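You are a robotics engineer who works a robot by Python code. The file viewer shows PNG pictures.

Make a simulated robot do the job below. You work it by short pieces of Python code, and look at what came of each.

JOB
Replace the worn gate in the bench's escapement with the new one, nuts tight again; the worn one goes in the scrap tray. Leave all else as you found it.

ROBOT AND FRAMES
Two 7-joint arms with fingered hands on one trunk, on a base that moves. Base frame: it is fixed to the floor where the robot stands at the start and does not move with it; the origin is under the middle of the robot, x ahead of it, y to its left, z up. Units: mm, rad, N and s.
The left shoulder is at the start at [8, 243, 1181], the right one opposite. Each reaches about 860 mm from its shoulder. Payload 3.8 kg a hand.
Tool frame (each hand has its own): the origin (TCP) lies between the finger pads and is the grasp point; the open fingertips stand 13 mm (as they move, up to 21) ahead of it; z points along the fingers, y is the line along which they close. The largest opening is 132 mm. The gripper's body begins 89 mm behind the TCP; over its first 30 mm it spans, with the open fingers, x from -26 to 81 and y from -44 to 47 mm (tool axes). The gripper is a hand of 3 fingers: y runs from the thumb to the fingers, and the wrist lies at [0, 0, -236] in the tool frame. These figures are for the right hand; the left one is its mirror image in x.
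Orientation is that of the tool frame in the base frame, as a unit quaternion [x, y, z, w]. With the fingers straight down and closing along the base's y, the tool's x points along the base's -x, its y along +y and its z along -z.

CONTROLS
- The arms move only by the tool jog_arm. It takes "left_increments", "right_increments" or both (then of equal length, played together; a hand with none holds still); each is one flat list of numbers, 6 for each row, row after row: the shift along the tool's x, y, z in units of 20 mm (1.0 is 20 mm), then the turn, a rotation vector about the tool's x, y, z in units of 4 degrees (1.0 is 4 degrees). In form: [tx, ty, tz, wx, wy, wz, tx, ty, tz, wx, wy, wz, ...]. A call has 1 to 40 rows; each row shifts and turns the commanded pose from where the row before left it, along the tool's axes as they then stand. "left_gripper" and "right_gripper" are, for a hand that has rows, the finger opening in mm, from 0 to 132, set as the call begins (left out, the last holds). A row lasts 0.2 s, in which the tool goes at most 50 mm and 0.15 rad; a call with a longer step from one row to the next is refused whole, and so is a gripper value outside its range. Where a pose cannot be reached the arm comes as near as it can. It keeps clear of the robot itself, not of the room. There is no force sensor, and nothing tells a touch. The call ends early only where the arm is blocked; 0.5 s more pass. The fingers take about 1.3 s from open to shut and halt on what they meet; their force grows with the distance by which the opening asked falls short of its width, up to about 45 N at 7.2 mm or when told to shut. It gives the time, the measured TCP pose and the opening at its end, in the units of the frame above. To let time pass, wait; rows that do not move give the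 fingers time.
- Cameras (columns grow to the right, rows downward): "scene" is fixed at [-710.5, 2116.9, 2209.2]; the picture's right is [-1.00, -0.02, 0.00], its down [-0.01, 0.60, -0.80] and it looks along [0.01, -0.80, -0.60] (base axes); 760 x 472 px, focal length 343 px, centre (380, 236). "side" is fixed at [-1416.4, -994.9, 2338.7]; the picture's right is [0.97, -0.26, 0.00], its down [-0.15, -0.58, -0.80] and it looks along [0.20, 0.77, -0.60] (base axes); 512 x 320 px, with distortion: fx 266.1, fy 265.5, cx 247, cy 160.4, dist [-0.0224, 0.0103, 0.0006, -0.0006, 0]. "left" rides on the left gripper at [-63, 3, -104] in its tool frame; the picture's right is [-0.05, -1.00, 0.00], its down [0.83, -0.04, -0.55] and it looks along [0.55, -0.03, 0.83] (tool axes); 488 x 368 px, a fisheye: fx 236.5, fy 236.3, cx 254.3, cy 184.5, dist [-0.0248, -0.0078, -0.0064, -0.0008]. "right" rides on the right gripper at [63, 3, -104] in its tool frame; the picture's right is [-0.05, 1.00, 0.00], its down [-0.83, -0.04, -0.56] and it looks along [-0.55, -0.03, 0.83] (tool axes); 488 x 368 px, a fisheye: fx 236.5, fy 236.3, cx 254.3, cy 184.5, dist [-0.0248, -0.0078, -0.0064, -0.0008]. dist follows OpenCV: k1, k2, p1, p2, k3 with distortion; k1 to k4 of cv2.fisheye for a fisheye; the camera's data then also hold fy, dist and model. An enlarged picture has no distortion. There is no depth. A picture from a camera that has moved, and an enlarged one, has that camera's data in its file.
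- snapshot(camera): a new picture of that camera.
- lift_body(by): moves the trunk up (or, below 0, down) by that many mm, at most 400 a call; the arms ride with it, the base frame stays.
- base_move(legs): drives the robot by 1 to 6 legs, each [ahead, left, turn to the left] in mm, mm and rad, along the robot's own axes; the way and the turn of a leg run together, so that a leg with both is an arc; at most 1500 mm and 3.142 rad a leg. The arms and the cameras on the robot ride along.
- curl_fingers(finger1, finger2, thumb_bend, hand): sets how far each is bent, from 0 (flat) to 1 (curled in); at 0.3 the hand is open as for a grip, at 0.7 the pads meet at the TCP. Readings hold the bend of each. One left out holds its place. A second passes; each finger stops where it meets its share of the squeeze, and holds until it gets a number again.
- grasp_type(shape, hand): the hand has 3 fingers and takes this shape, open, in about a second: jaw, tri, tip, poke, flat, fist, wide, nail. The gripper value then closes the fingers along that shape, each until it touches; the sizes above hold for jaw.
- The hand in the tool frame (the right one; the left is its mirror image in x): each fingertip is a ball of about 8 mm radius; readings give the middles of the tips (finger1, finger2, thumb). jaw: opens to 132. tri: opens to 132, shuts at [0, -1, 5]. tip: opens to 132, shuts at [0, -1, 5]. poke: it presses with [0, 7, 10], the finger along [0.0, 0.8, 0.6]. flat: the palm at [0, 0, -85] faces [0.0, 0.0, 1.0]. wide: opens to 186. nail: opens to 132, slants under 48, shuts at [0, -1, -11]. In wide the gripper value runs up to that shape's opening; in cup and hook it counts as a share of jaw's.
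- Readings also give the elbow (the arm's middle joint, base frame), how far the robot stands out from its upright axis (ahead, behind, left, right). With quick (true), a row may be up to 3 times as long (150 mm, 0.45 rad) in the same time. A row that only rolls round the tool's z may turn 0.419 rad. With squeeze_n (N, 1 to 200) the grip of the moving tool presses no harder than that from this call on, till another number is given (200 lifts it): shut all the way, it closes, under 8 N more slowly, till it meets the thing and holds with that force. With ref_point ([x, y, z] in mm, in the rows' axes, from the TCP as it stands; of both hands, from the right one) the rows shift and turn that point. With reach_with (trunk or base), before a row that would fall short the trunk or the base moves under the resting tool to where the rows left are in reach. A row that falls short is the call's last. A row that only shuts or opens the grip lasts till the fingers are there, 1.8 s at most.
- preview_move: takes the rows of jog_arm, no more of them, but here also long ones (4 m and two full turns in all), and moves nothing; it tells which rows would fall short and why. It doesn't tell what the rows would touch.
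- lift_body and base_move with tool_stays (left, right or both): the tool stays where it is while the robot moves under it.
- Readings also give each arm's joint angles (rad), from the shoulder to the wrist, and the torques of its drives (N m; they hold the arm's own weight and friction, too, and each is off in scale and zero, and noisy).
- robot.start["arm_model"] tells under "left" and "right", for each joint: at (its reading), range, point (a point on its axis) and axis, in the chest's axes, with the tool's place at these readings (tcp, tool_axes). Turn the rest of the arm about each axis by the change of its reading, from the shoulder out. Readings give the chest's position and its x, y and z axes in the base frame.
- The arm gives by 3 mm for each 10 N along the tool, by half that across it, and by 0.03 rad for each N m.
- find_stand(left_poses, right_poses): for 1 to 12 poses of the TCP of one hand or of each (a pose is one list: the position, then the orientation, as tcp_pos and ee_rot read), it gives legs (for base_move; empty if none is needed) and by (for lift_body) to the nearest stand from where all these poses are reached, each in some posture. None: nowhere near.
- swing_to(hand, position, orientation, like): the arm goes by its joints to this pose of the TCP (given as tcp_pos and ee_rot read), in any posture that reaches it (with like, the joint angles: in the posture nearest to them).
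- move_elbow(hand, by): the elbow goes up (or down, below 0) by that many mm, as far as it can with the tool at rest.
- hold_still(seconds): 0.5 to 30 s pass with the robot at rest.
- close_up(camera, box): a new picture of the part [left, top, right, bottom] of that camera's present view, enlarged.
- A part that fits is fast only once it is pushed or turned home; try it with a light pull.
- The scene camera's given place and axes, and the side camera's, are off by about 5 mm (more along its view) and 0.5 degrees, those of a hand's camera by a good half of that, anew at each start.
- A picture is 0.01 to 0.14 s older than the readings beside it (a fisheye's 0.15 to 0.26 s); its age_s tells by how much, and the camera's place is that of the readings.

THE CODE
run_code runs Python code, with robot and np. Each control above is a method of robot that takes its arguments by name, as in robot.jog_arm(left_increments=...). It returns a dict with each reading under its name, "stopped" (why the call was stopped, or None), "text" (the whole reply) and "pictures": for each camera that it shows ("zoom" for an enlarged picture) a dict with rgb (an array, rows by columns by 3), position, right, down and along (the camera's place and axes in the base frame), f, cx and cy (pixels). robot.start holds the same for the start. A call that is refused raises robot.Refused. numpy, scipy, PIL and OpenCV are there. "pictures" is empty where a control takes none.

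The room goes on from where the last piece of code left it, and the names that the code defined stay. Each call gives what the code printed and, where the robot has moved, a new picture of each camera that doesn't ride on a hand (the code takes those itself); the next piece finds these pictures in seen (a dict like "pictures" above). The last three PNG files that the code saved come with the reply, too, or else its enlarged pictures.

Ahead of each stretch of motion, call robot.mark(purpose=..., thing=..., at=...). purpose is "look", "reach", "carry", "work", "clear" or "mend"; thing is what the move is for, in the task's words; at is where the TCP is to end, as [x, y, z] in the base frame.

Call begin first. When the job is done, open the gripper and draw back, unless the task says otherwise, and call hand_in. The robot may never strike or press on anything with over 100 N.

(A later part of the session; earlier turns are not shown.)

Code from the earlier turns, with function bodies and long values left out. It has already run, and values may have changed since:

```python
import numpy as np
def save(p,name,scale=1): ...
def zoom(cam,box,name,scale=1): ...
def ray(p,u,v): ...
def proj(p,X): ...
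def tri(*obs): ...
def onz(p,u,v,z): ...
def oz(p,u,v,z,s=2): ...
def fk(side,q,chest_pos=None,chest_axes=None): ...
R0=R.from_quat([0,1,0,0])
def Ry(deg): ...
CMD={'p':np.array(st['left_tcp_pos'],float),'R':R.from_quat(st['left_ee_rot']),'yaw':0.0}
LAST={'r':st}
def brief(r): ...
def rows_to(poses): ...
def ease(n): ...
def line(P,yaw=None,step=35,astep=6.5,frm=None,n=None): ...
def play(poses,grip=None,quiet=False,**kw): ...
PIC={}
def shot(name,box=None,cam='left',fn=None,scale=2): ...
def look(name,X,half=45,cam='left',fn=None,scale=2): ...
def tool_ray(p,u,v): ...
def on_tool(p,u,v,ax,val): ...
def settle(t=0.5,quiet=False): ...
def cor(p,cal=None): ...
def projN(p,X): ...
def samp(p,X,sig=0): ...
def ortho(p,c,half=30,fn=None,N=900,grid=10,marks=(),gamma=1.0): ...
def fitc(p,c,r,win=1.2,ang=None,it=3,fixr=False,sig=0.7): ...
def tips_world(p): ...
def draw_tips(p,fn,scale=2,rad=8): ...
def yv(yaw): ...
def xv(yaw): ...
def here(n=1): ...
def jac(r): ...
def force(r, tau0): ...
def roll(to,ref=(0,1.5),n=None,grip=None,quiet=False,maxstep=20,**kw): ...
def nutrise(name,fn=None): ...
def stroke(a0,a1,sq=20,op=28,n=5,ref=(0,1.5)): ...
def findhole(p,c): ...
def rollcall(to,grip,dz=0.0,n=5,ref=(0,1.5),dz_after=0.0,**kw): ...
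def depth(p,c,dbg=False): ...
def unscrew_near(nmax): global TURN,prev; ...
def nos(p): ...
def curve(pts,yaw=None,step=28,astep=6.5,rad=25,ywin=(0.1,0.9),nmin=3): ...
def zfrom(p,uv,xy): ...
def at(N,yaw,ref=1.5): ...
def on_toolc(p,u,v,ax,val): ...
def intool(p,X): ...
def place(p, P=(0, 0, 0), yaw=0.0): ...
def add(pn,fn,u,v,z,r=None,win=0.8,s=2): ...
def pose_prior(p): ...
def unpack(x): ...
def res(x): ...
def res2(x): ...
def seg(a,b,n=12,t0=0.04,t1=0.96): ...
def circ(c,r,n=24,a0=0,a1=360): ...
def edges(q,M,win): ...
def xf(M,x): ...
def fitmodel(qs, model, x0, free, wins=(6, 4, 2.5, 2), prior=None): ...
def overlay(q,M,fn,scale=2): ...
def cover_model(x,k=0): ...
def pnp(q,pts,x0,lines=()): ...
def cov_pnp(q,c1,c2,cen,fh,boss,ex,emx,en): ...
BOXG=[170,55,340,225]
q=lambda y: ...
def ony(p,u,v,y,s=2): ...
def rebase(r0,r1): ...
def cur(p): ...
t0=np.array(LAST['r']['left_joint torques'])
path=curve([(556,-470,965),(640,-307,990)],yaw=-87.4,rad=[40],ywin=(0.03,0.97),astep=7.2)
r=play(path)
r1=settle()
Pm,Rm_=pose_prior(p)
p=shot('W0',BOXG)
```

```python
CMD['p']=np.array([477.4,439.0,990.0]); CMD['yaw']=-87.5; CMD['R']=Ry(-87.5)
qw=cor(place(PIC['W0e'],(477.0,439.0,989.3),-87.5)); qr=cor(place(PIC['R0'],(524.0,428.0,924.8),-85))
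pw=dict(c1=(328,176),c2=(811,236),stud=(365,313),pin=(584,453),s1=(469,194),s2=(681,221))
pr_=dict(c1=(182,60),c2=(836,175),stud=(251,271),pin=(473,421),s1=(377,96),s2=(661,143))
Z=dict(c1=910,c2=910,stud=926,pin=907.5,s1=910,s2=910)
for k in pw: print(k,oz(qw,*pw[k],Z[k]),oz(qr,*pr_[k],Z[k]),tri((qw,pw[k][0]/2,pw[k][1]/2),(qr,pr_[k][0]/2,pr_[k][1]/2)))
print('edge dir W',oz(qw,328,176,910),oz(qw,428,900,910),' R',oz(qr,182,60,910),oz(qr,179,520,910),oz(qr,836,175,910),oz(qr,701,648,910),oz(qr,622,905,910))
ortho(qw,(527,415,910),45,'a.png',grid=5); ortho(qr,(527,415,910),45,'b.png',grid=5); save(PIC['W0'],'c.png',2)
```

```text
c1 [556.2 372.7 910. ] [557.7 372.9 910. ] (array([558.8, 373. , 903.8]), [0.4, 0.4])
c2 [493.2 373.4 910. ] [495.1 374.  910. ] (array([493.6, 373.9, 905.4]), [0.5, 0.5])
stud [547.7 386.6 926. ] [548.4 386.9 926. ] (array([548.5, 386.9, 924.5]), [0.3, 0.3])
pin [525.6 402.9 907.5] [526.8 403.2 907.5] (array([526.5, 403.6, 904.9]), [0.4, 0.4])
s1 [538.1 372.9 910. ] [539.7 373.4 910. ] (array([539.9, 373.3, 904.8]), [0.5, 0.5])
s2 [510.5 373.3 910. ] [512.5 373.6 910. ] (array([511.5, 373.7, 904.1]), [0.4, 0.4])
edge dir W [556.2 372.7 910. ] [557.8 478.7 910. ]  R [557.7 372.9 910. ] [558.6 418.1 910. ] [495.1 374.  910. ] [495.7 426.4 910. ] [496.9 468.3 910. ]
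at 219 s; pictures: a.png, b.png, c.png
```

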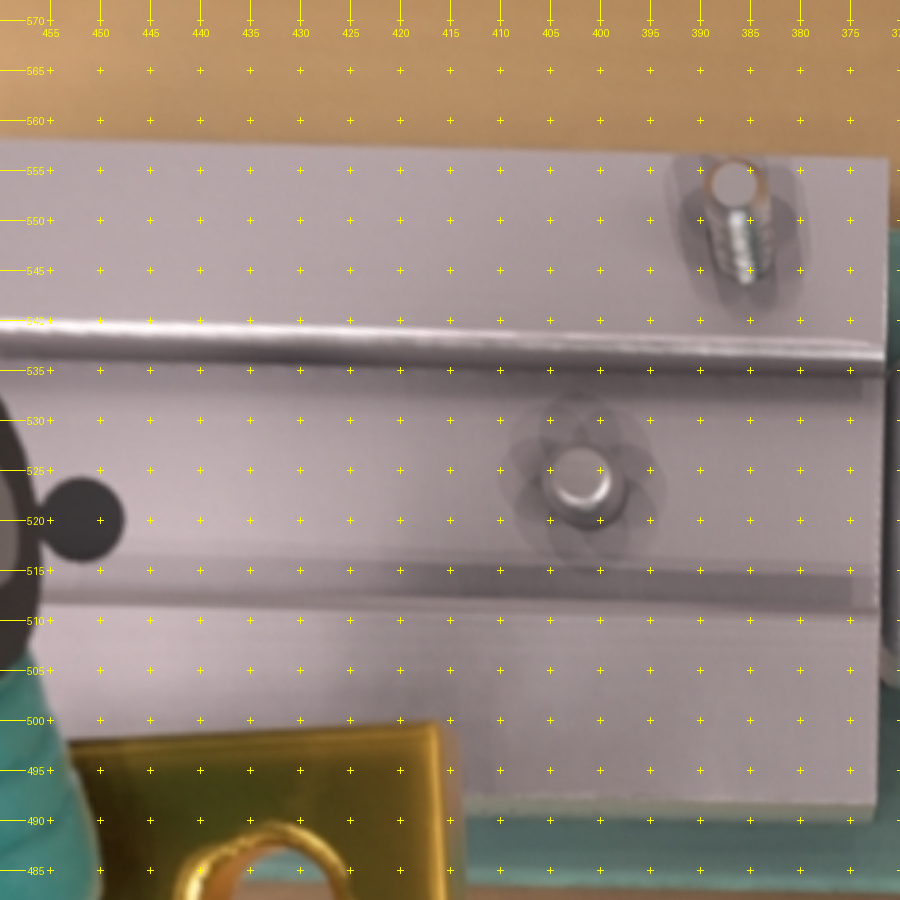

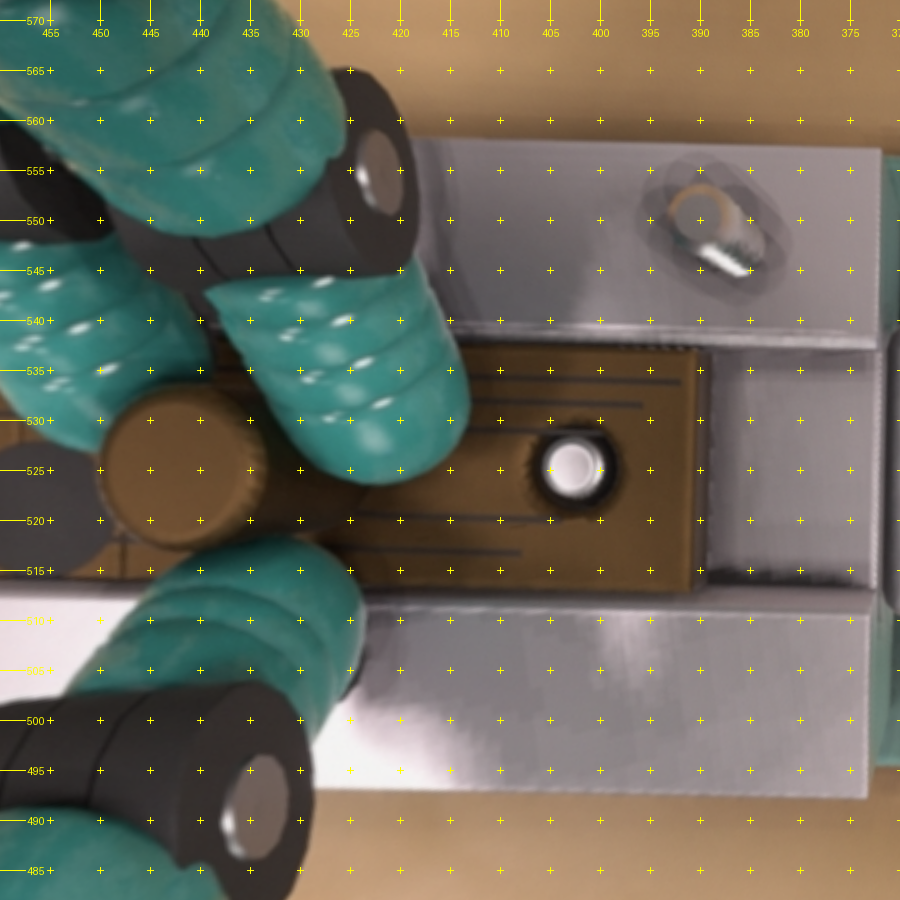

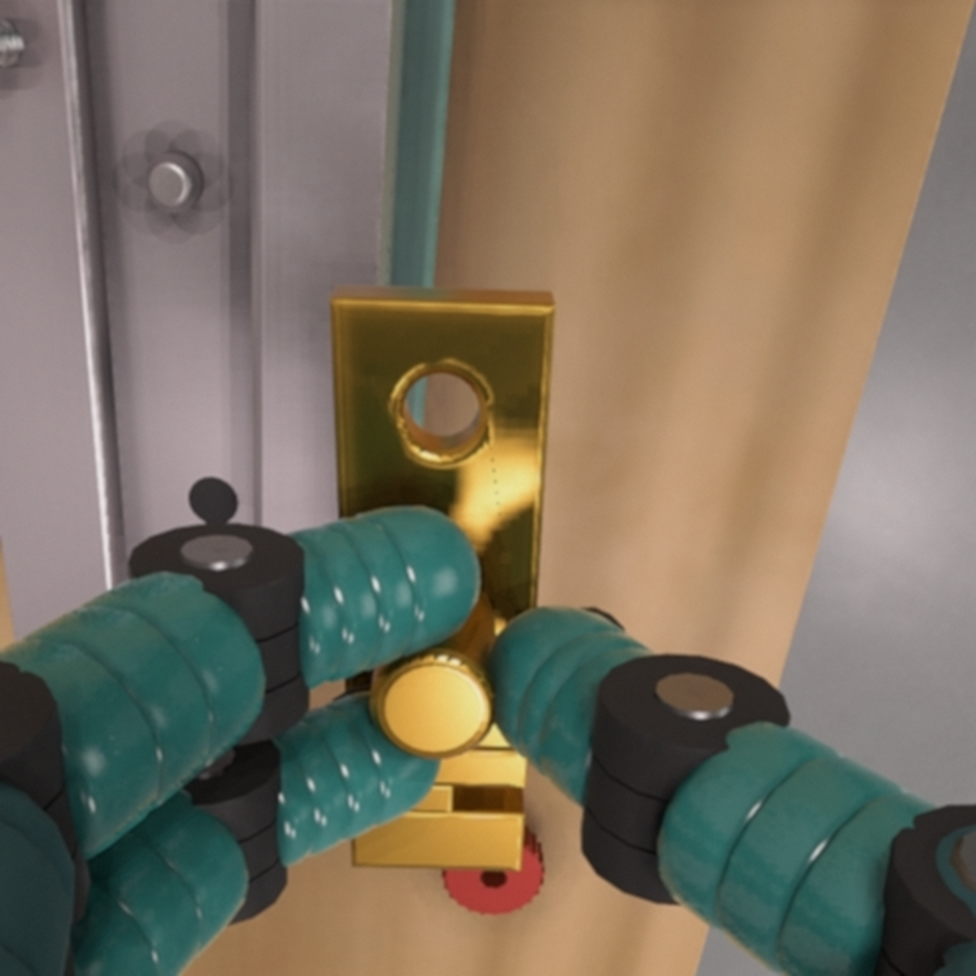

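```python
robot.mark(purpose='carry',thing='new gate into the slot',at=[523,429,926])
path=curve([(522.9,428.7,975),(522.9,428.7,938)],yaw=-91.8,rad=[25],step=16)
print(len(path),robot.preview_move(left_increments=rows_to(path))['text'])
r=play(path,quiet=True); r=settle(); t0=np.array(r['left_joint torques'])
p=shot('X0',BOXG,fn='a.png'); shot('X0h',[205,70,295,160],fn='b.png'); look('S17',(527,430,915),12,cam='scene',fn='c.png');
```

```text
6 every row is in reach
left fingertips at the last pose, as now bent (base frame): [[530.0, 417.0, 932.0], [533.0, 441.0, 932.0], [512.0, 430.0, 933.0]]
t 221.1 stop None tcp [521.5, 429.5, 937.7] cmd [522.9 428.7 938. ] yaw/tilt [-91.62   0.08   0.08] cmdyaw -91.8 w 3.8
   tips [[-11.8, 7.9, 4.7], [11.7, 11.2, 5.3], [0.6, -9.3, 4.6]] q [1.117, 1.175, -0.819, 1.304, -1.712, 1.649, -2.843] tq [13.52, 9.73, 6.46, 1.33, 0.02, -0.09, 0.02]
at 221 s; pictures: scene, side, a.png, b.png, c.png
```

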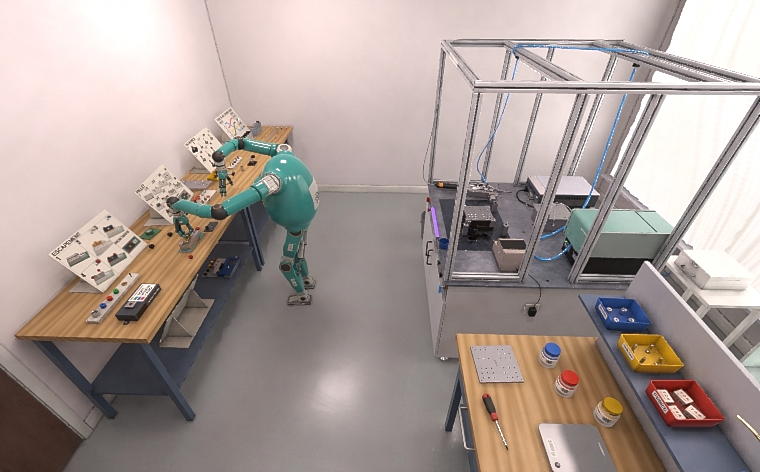

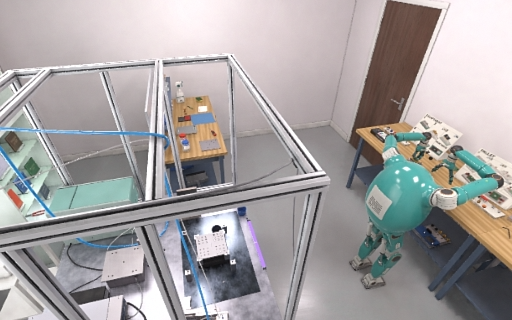

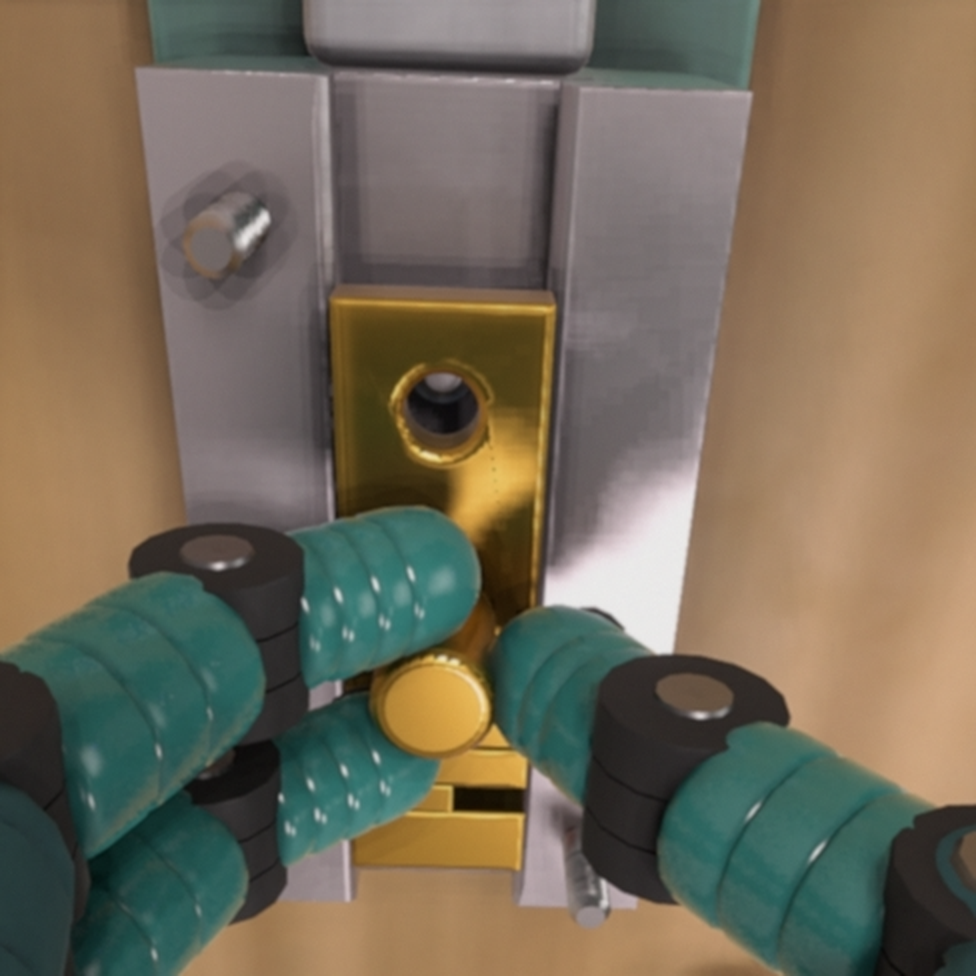

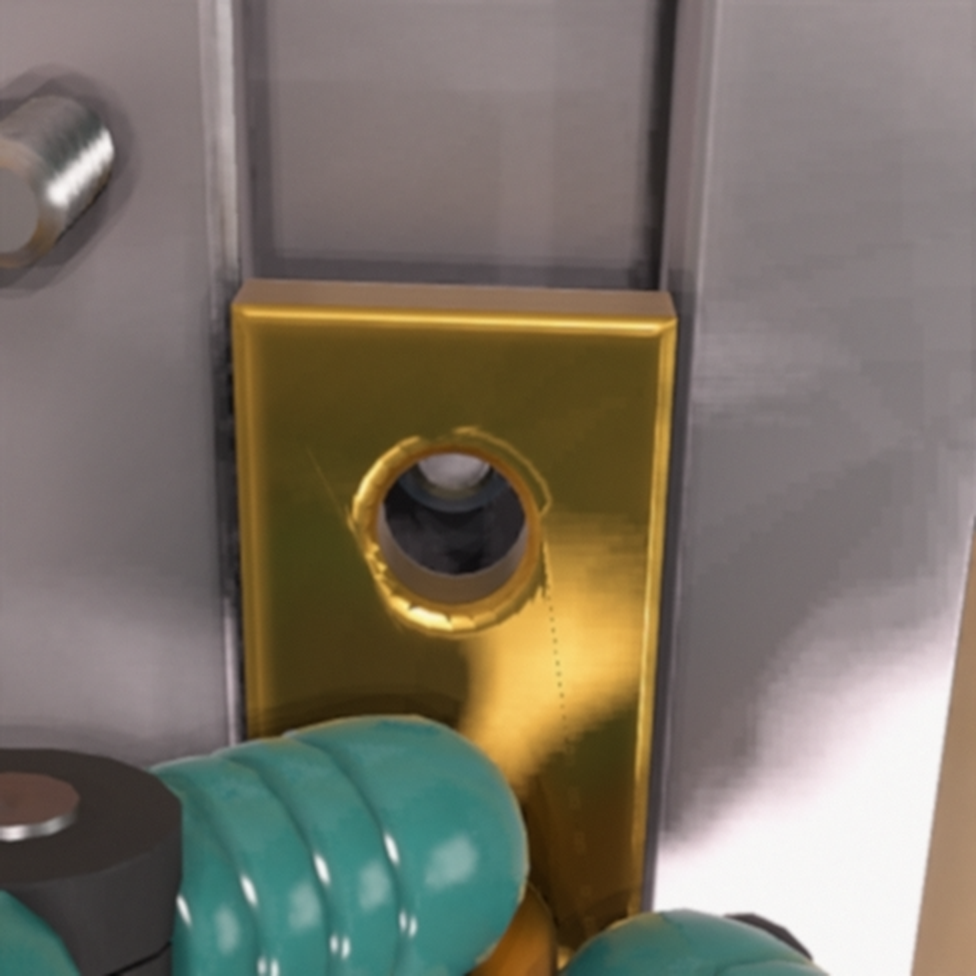

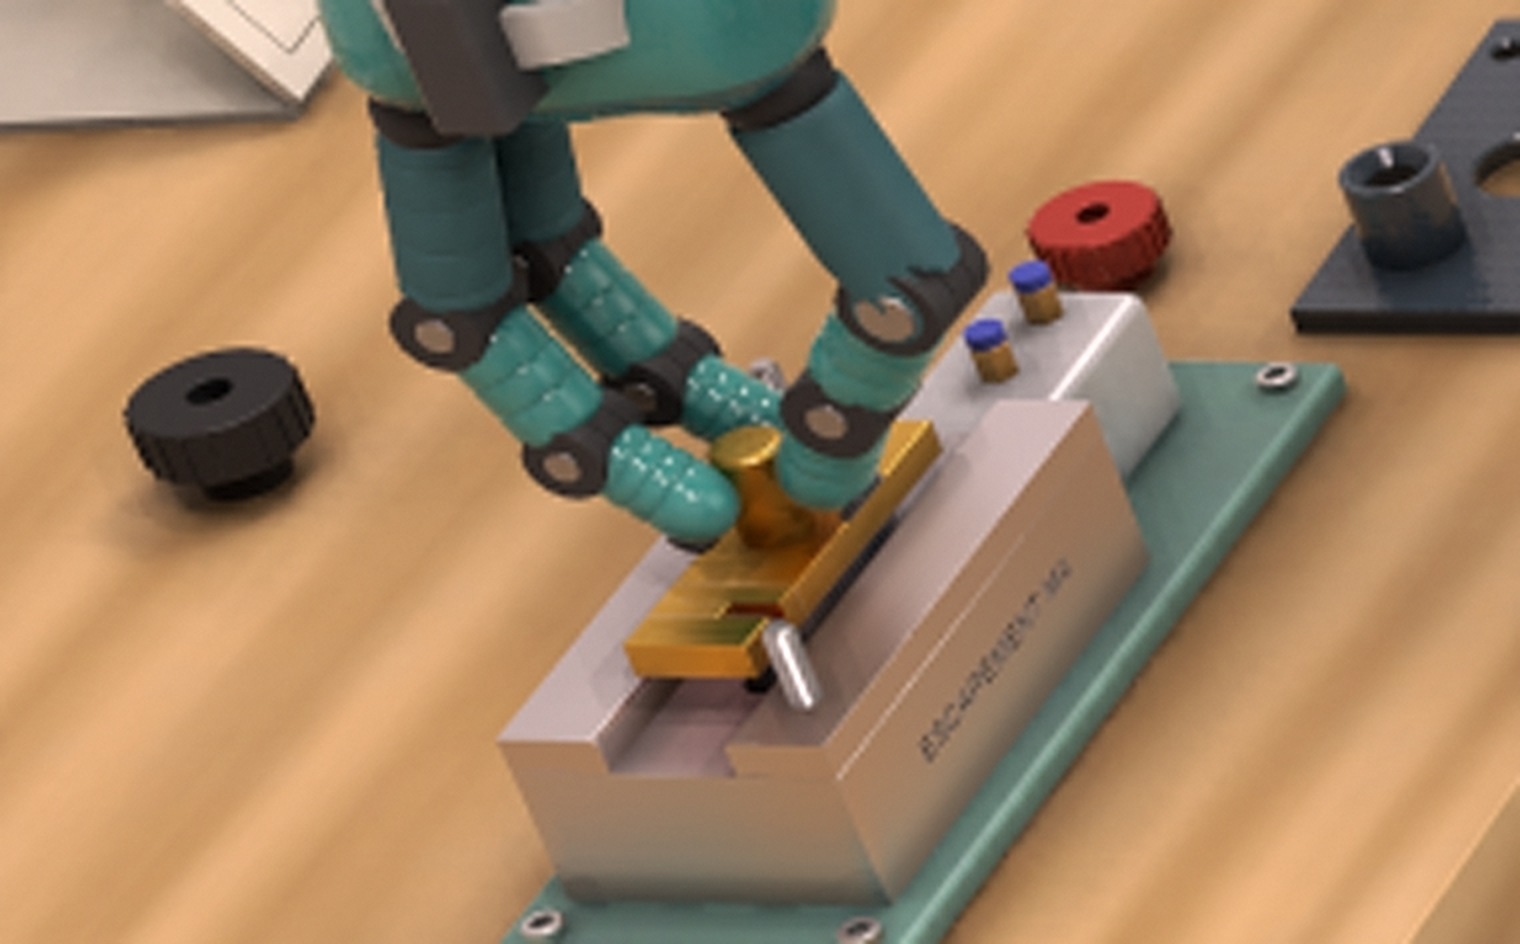

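```python
qh=cor(place(PIC['X0h'])); qx=cor(place(PIC['X0']))
print('hole top',oz(qh,454,528,-16.5),'pin',[oz(qh,454,457,z) for z in(-28,-30,-32)])
print('gate corners',oz(qx,331,298,-17),oz(qx,555,305,-17),oz(qx,354,865,-14.2),oz(qx,521,869,-14.2))
print('block corners',oz(qx,137,69,-27.5),oz(qx,750,92,-27.5),oz(qx,636,909,-27.5),'slot lips',oz(qx,316,74,-27.5),oz(qx,580,85,-27.5),oz(qx,346,902,-27.5),oz(qx,522,906,-27.5))
print('studs',oz(qx,211,247,-11.5),oz(qx,593,914,-11.5))
q0=cor(place(PIC['R0'])); print('ref pin',oz(q0,473,421,-17.3),'stud',oz(q0,251,271,1.2),'c',oz(q0,182,60,-14.8),oz(q0,836,175,-14.8))
```

```text
hole top [ 26.2   4.  -16.5] pin [array([ 26.9,   4.3, -28. ]), array([ 26.3,   4.3, -30. ]), array([ 25.8,   4.4, -32. ])]
gate corners [ 37.2  15.9 -17. ] [ 37.6  -7.4 -17. ] [-36.3  14.5 -14.2] [-36.   -8.6 -14.2]
block corners [ 56.2  36.2 -27.5] [ 57.1 -26.6 -27.5] [-54.3 -28.4 -27.5] slot lips [ 56.6  18.  -27.5] [ 56.9  -9.  -27.5] [-54.8  17.2 -27.5] [-54.5 -10.4 -27.5]
studs [ 42.6  26.7 -11.5] [-41.5 -18.9 -11.5]
ref pin [ 25.    0.6 -17.3] stud [43.1 20.8  1.2] c [ 57.8  28.7 -14.8] [ 51.2 -33.5 -14.8]
at 221 s; pictures: none, as the robot has not moved
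```

```python
P=CMD['p']+[0.35,0,0]
r=play([(P+[0,0,-2],-92.25),(P+[0,0,-5],-92.25),(P+[0,0,-8],-92.25),(P+[0,0,-10.5],-92.25),(P+[0,0,-12.2],-92.25)],quiet=True); r=settle(); print('F',force(r,t0))
p=shot('X1',BOXG,fn='a.png'); look('S18',(527,430,915),12,cam='scene',fn='c.png');
```

```text
t 222.8 stop None tcp [523.3, 428.1, 926.4] cmd [523.2 428.7 925.8] yaw/tilt [-92.11   0.08   0.08] cmdyaw -92.2 w 3.6
   tips [[-11.8, 7.9, 4.7], [11.7, 11.2, 5.3], [0.6, -9.3, 4.6]] q [1.105, 1.164, -0.826, 1.297, -1.719, 1.628, -2.854] tq [12.01, 9.75, 5.39, 0.87, -0.14, 0.05, 0.01]
F [-0.4  0.9 -2.8]
at 223 s; pictures: scene, side, a.png, c.png
```

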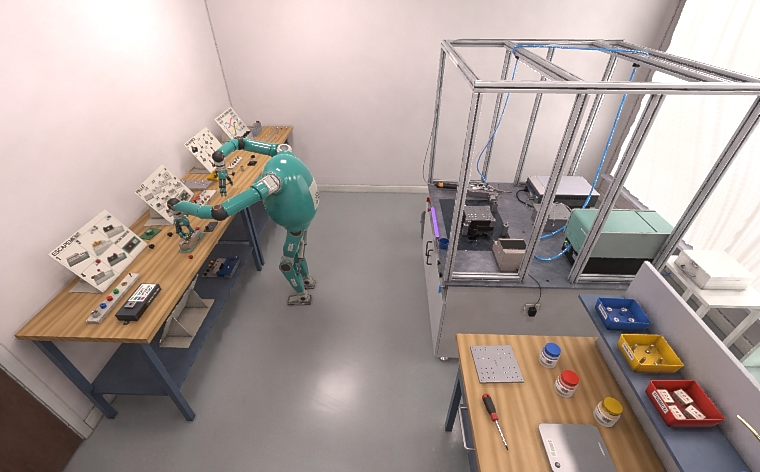

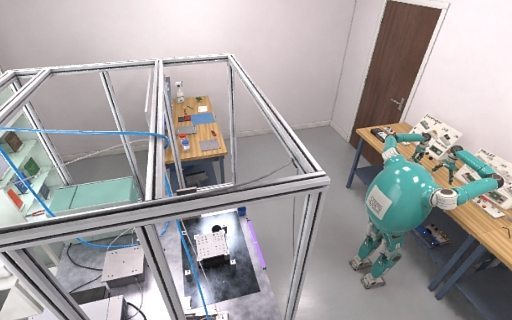

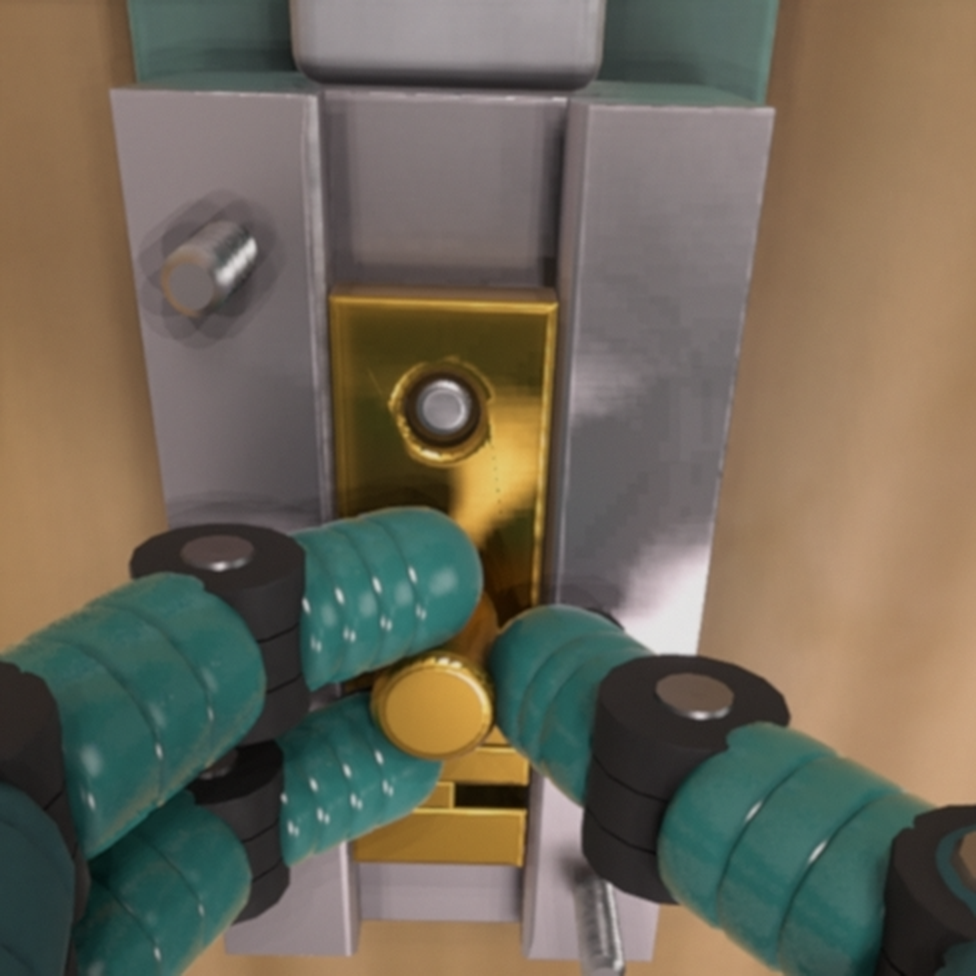

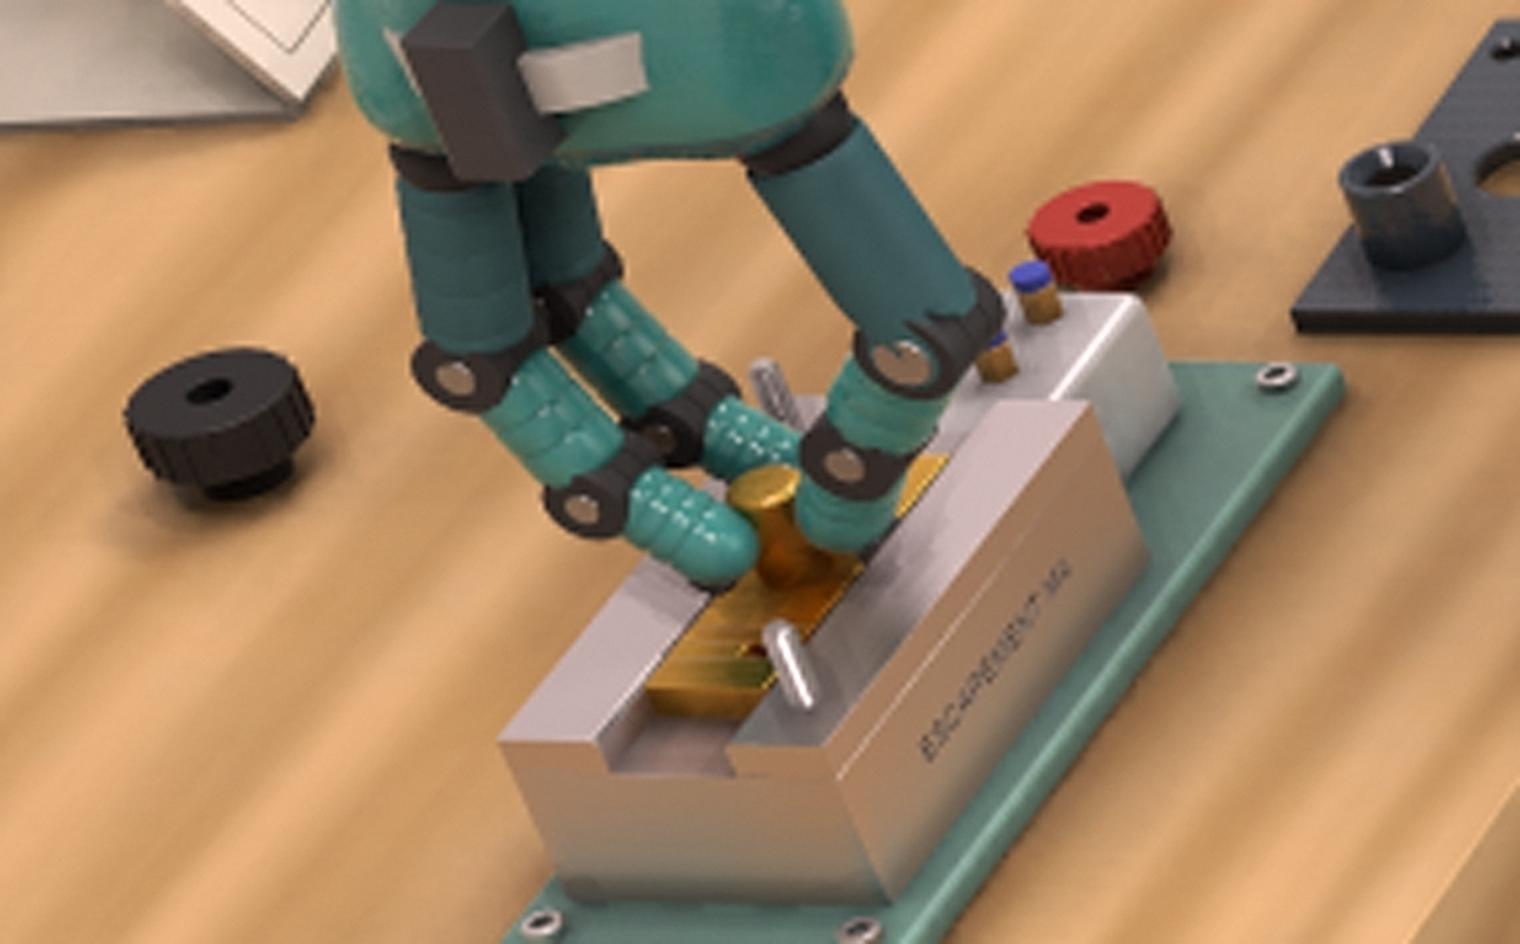

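```python
robot.mark(purpose='clear',thing='new gate',at=[523,429,960])
r=play(here(),grip=26,quiet=True); r=settle()
p=shot('X2',BOXG,fn='a.png'); look('S19',(527,430,915),12,cam='scene',fn='c.png')
ortho(place(p,CMD['p']+[-0.4,0,-0.5],CMD['yaw']),(527,428,909),60,'b.png',grid=10);
```

```text
t 224.5 stop None tcp [523.6, 430.4, 924.5] cmd [523.2 428.7 925.8] yaw/tilt [-92.11   0.08   0.08] cmdyaw -92.2 w 25.6
   tips [[-11.9, 21.0, 5.3], [12.1, 21.0, 4.9], [-0.2, -21.5, 4.1]] q [1.103, 1.164, -0.826, 1.297, -1.719, 1.627, -2.854] tq [12.85, 9.27, 6.15, 1.33, 0.02, -0.08, 0.01]
at 225 s; pictures: scene, side, a.png, c.png, b.png
```

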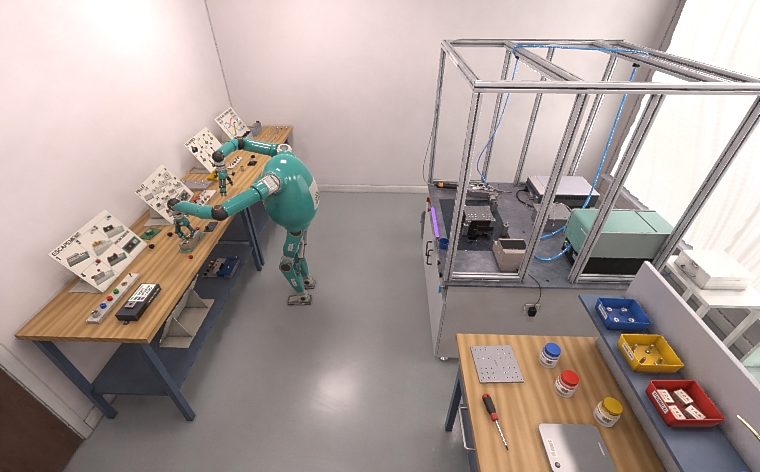

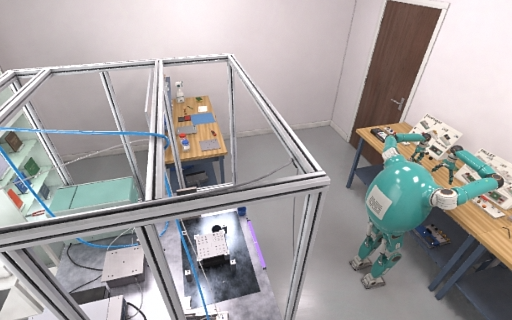

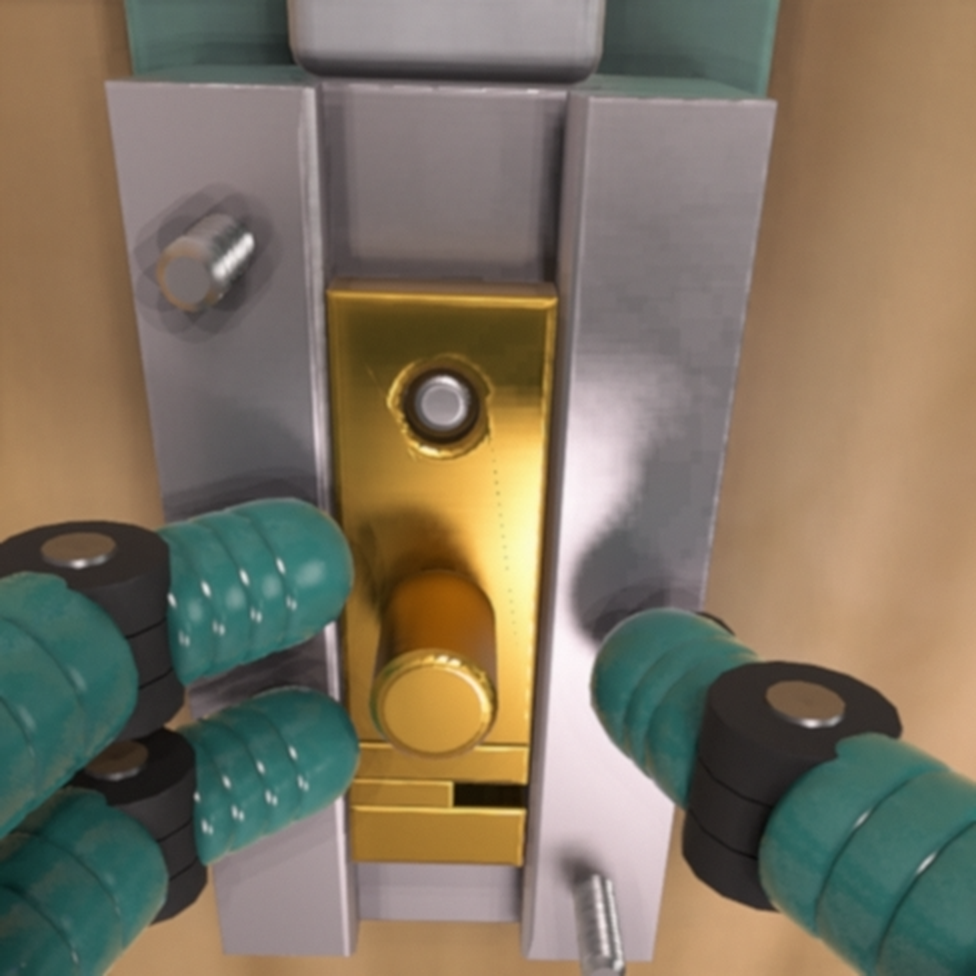

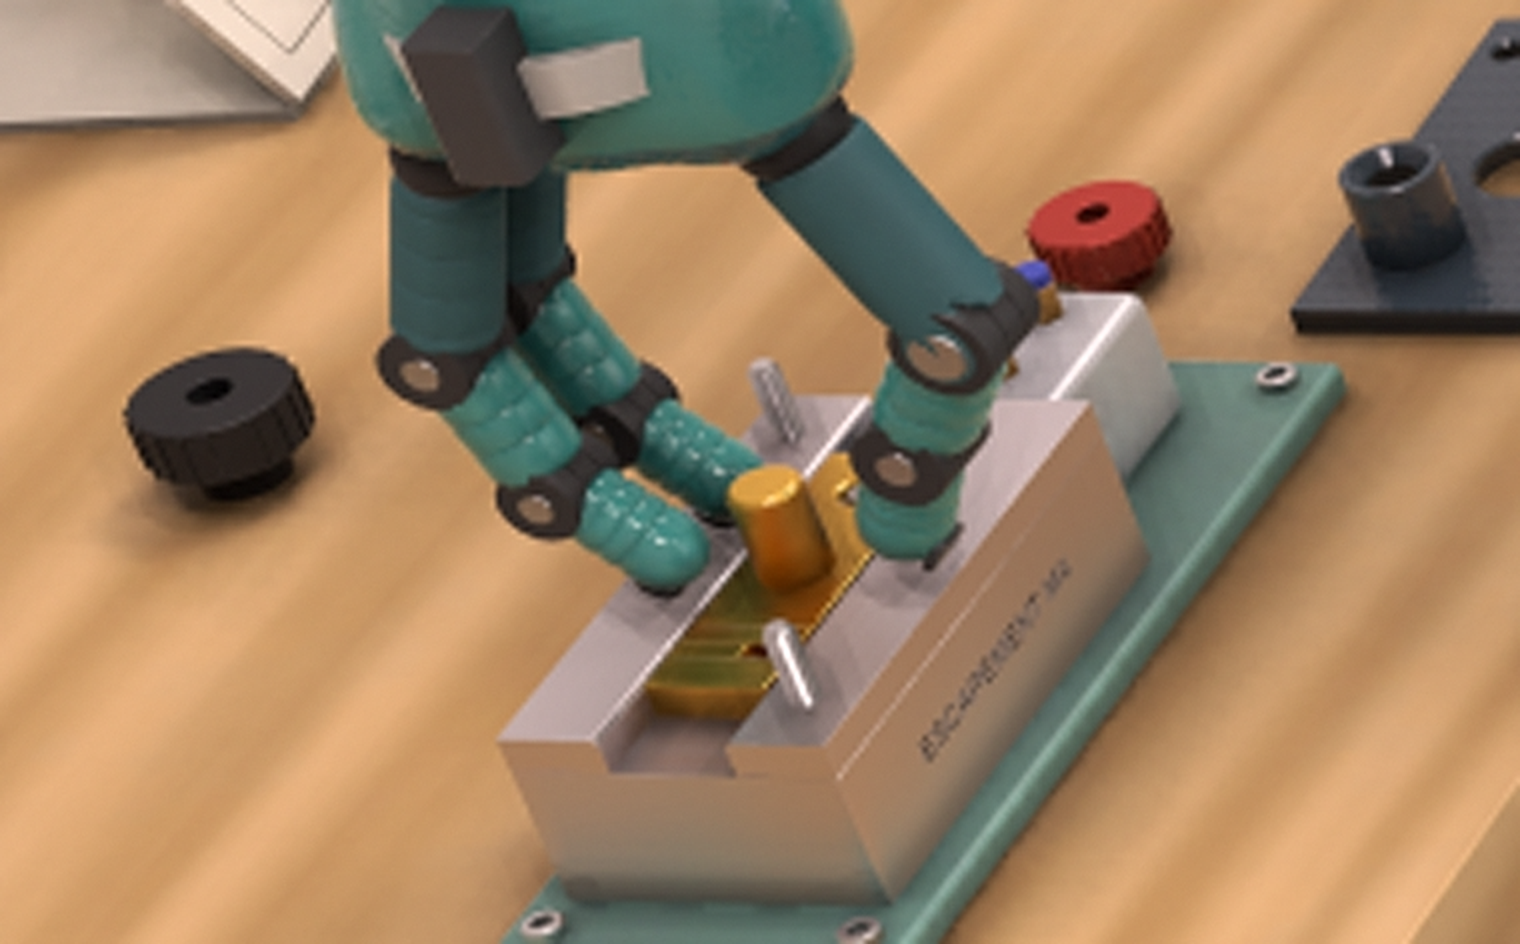

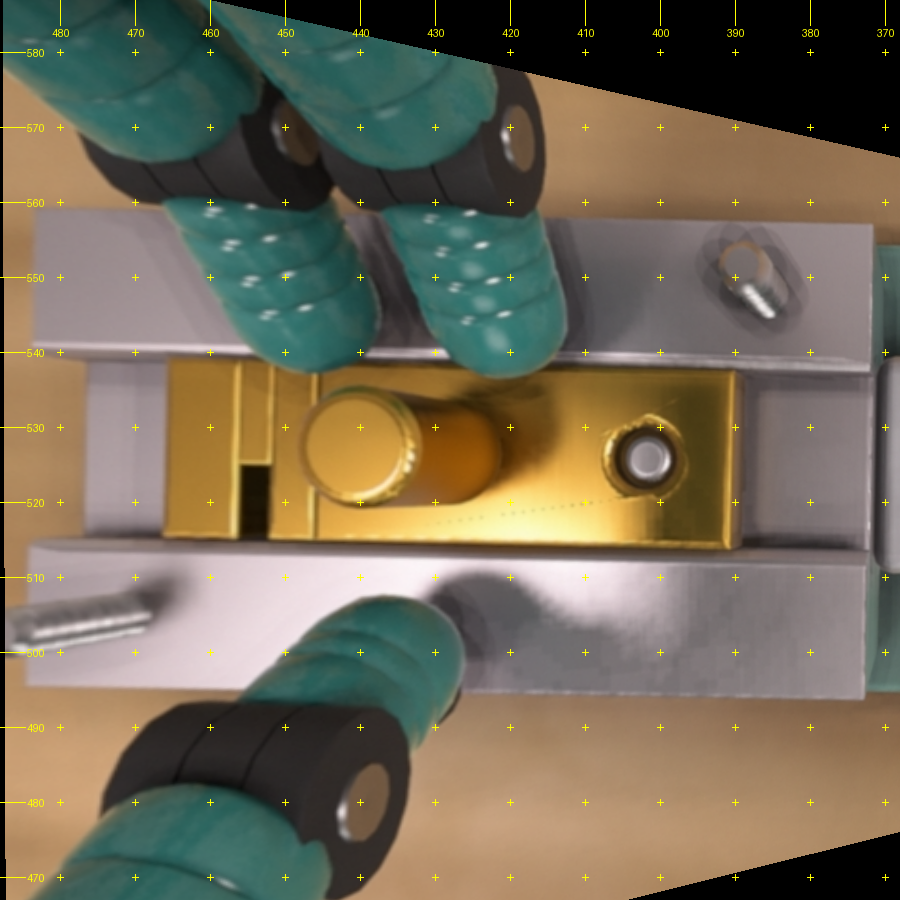

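```python
robot.mark(purpose='reach',thing='cover, by its boss',at=[487.5,258,883])
path=curve([(523.2,428.7,962),(487.6,258.2,955),(487.6,258.2,903)],yaw=-80,rad=[22,40],step=30)
print(len(path),robot.preview_move(left_increments=rows_to(path))['text'])
r=play(path,quiet=True); r=settle()
p=look('Y0',(489,258,884),55,fn='a.png'); print('boss',fitc(cur(p),(489.7,258.5,884.5),8.1,win=1.2),fitc(cur(p),(489.7,258.5,884.5),9.9,win=0.8))
p=look('Y0w',(480,230,866),100); ortho(cur(p),(478,228,866.5),65,'b.png');
```

```text
10 every row is in reach
left fingertips at the last pose, as now bent (base frame): [[509.0, 251.0, 897.0], [505.0, 274.0, 897.0], [465.0, 255.0, 898.0]]
t 227.4 stop None tcp [487.6, 257.2, 901.5] cmd [487.6 258.2 903. ] yaw/tilt [-79.93   0.26   0.22] cmdyaw -80.0 w 25.5
   tips [[-11.9, 21.0, 5.3], [12.1, 21.0, 4.9], [-0.2, -21.5, 4.1]] q [1.127, 0.983, -0.895, 1.648, -1.789, 1.66, -2.14] tq [13.15, 7.56, 6.41, 1.63, 0.04, -0.07, 0.0]
boss (array([489.16, 259.59, 884.5 ]), 7.51, 0.52) (array([488.74, 258.82, 884.5 ]), 9.91, 0.48)
at 227 s; pictures: scene, side, a.png, b.png
```

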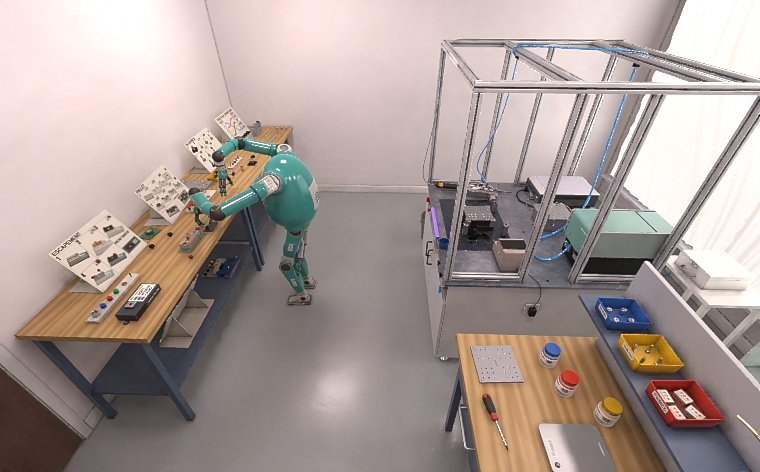

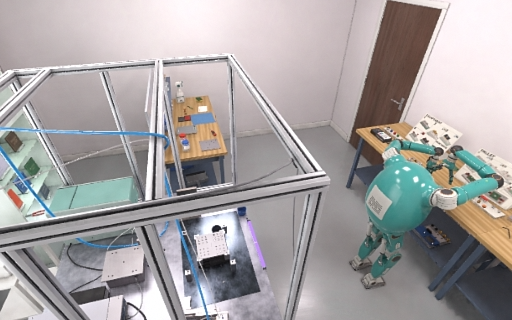

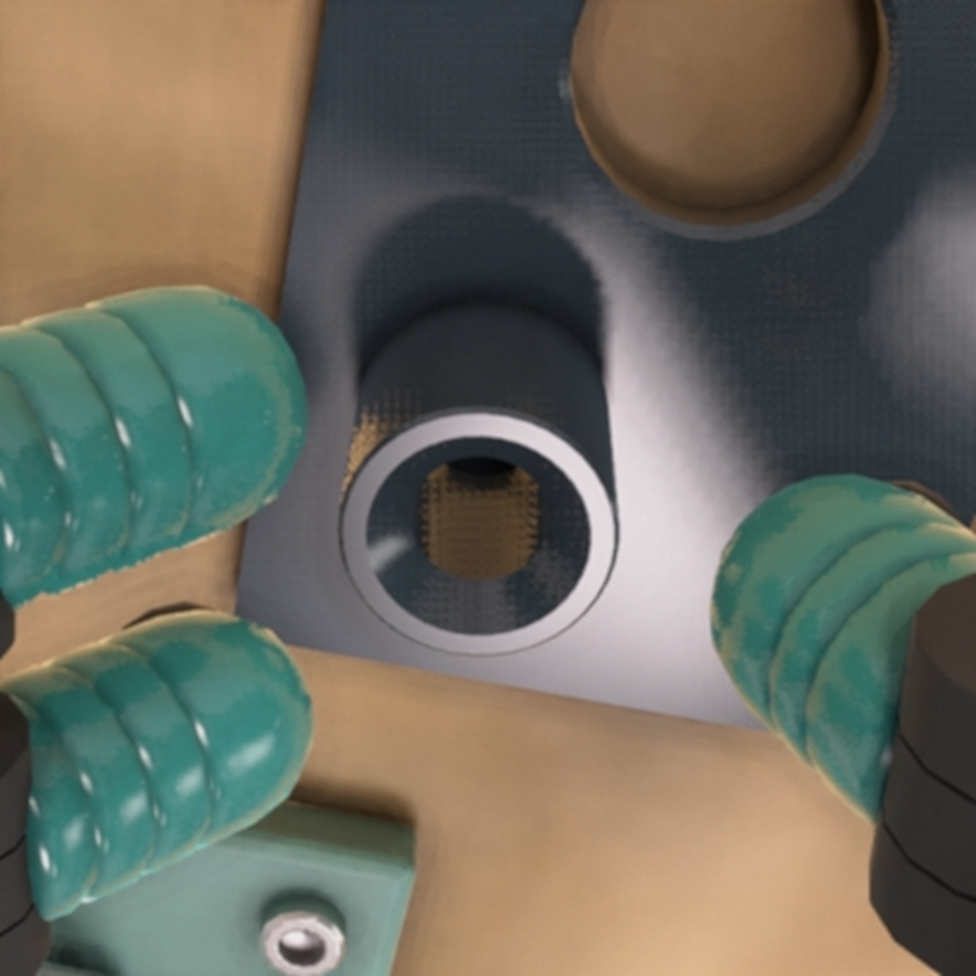

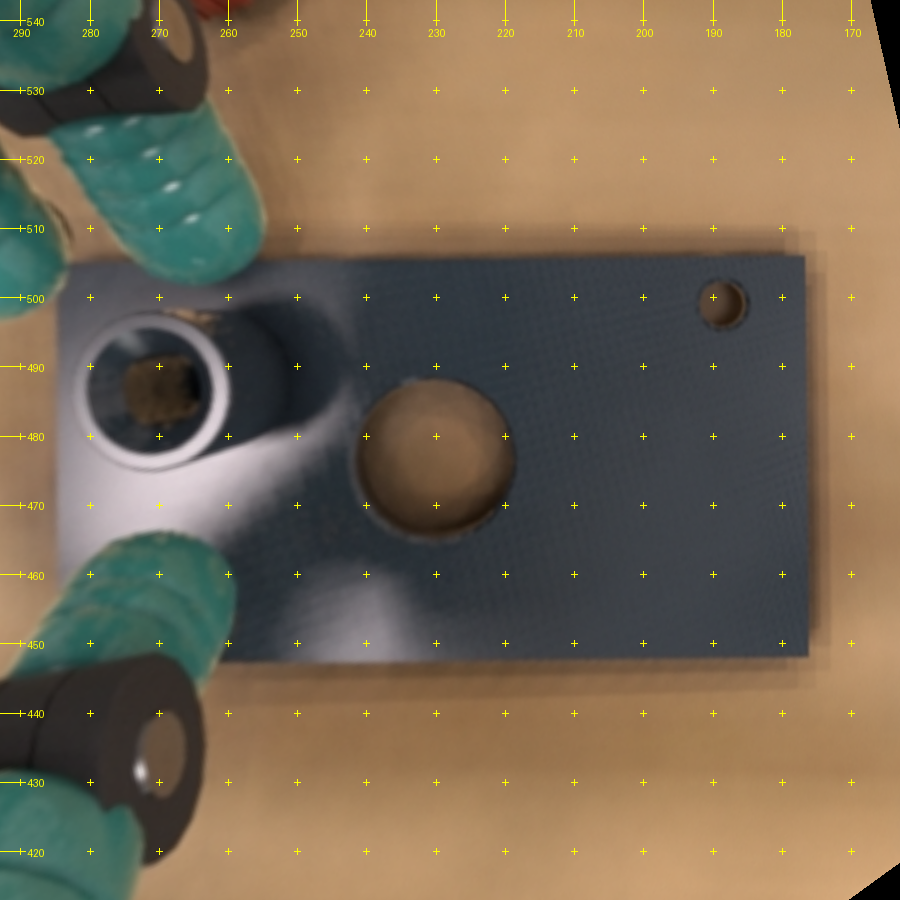

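```python
qy=cor(cur(PIC['Y0'])); b=oz(qy,478,536,885.0); print(b,fitc(cur(PIC['Y0']),b,8.1,win=0.5))
b=fitc(cur(PIC['Y0']),b,8.1,win=0.5)[0]
r=play(line(at([b[0]+0.3,b[1],883.3],-80,2.1)[0],n=3),quiet=True); r=settle(); t0=np.array(r['left_joint torques'])
BOXC=[150,0,380,230]
p=shot('Y1',[190,115,310,235],fn='a.png'); print('in hand',fitc(place(p),(0,2.1,2),8.1,win=0.9)); shot('Y1c',BOXC,fn='b.png');
```

```text
[488.3 261.3 885. ] (array([488.23, 261.54, 885.  ]), 8.06, 0.99)
t 229.0 stop None tcp [486.4, 262.2, 882.7] cmd [486.5 261.2 883.3] yaw/tilt [-80.02   0.12   0.4 ] cmdyaw -80.0 w 25.5
   tips [[-11.9, 21.0, 5.3], [12.1, 21.0, 4.9], [-0.2, -21.5, 4.1]] q [1.098, 0.979, -0.911, 1.639, -1.813, 1.623, -2.152] tq [12.85, 7.66, 6.35, 1.72, 0.02, -0.08, 0.01]
in hand (array([0.95, 2.01, 2.  ]), 8.11, 1.0)
at 229 s; pictures: scene, side, a.png, b.png
```

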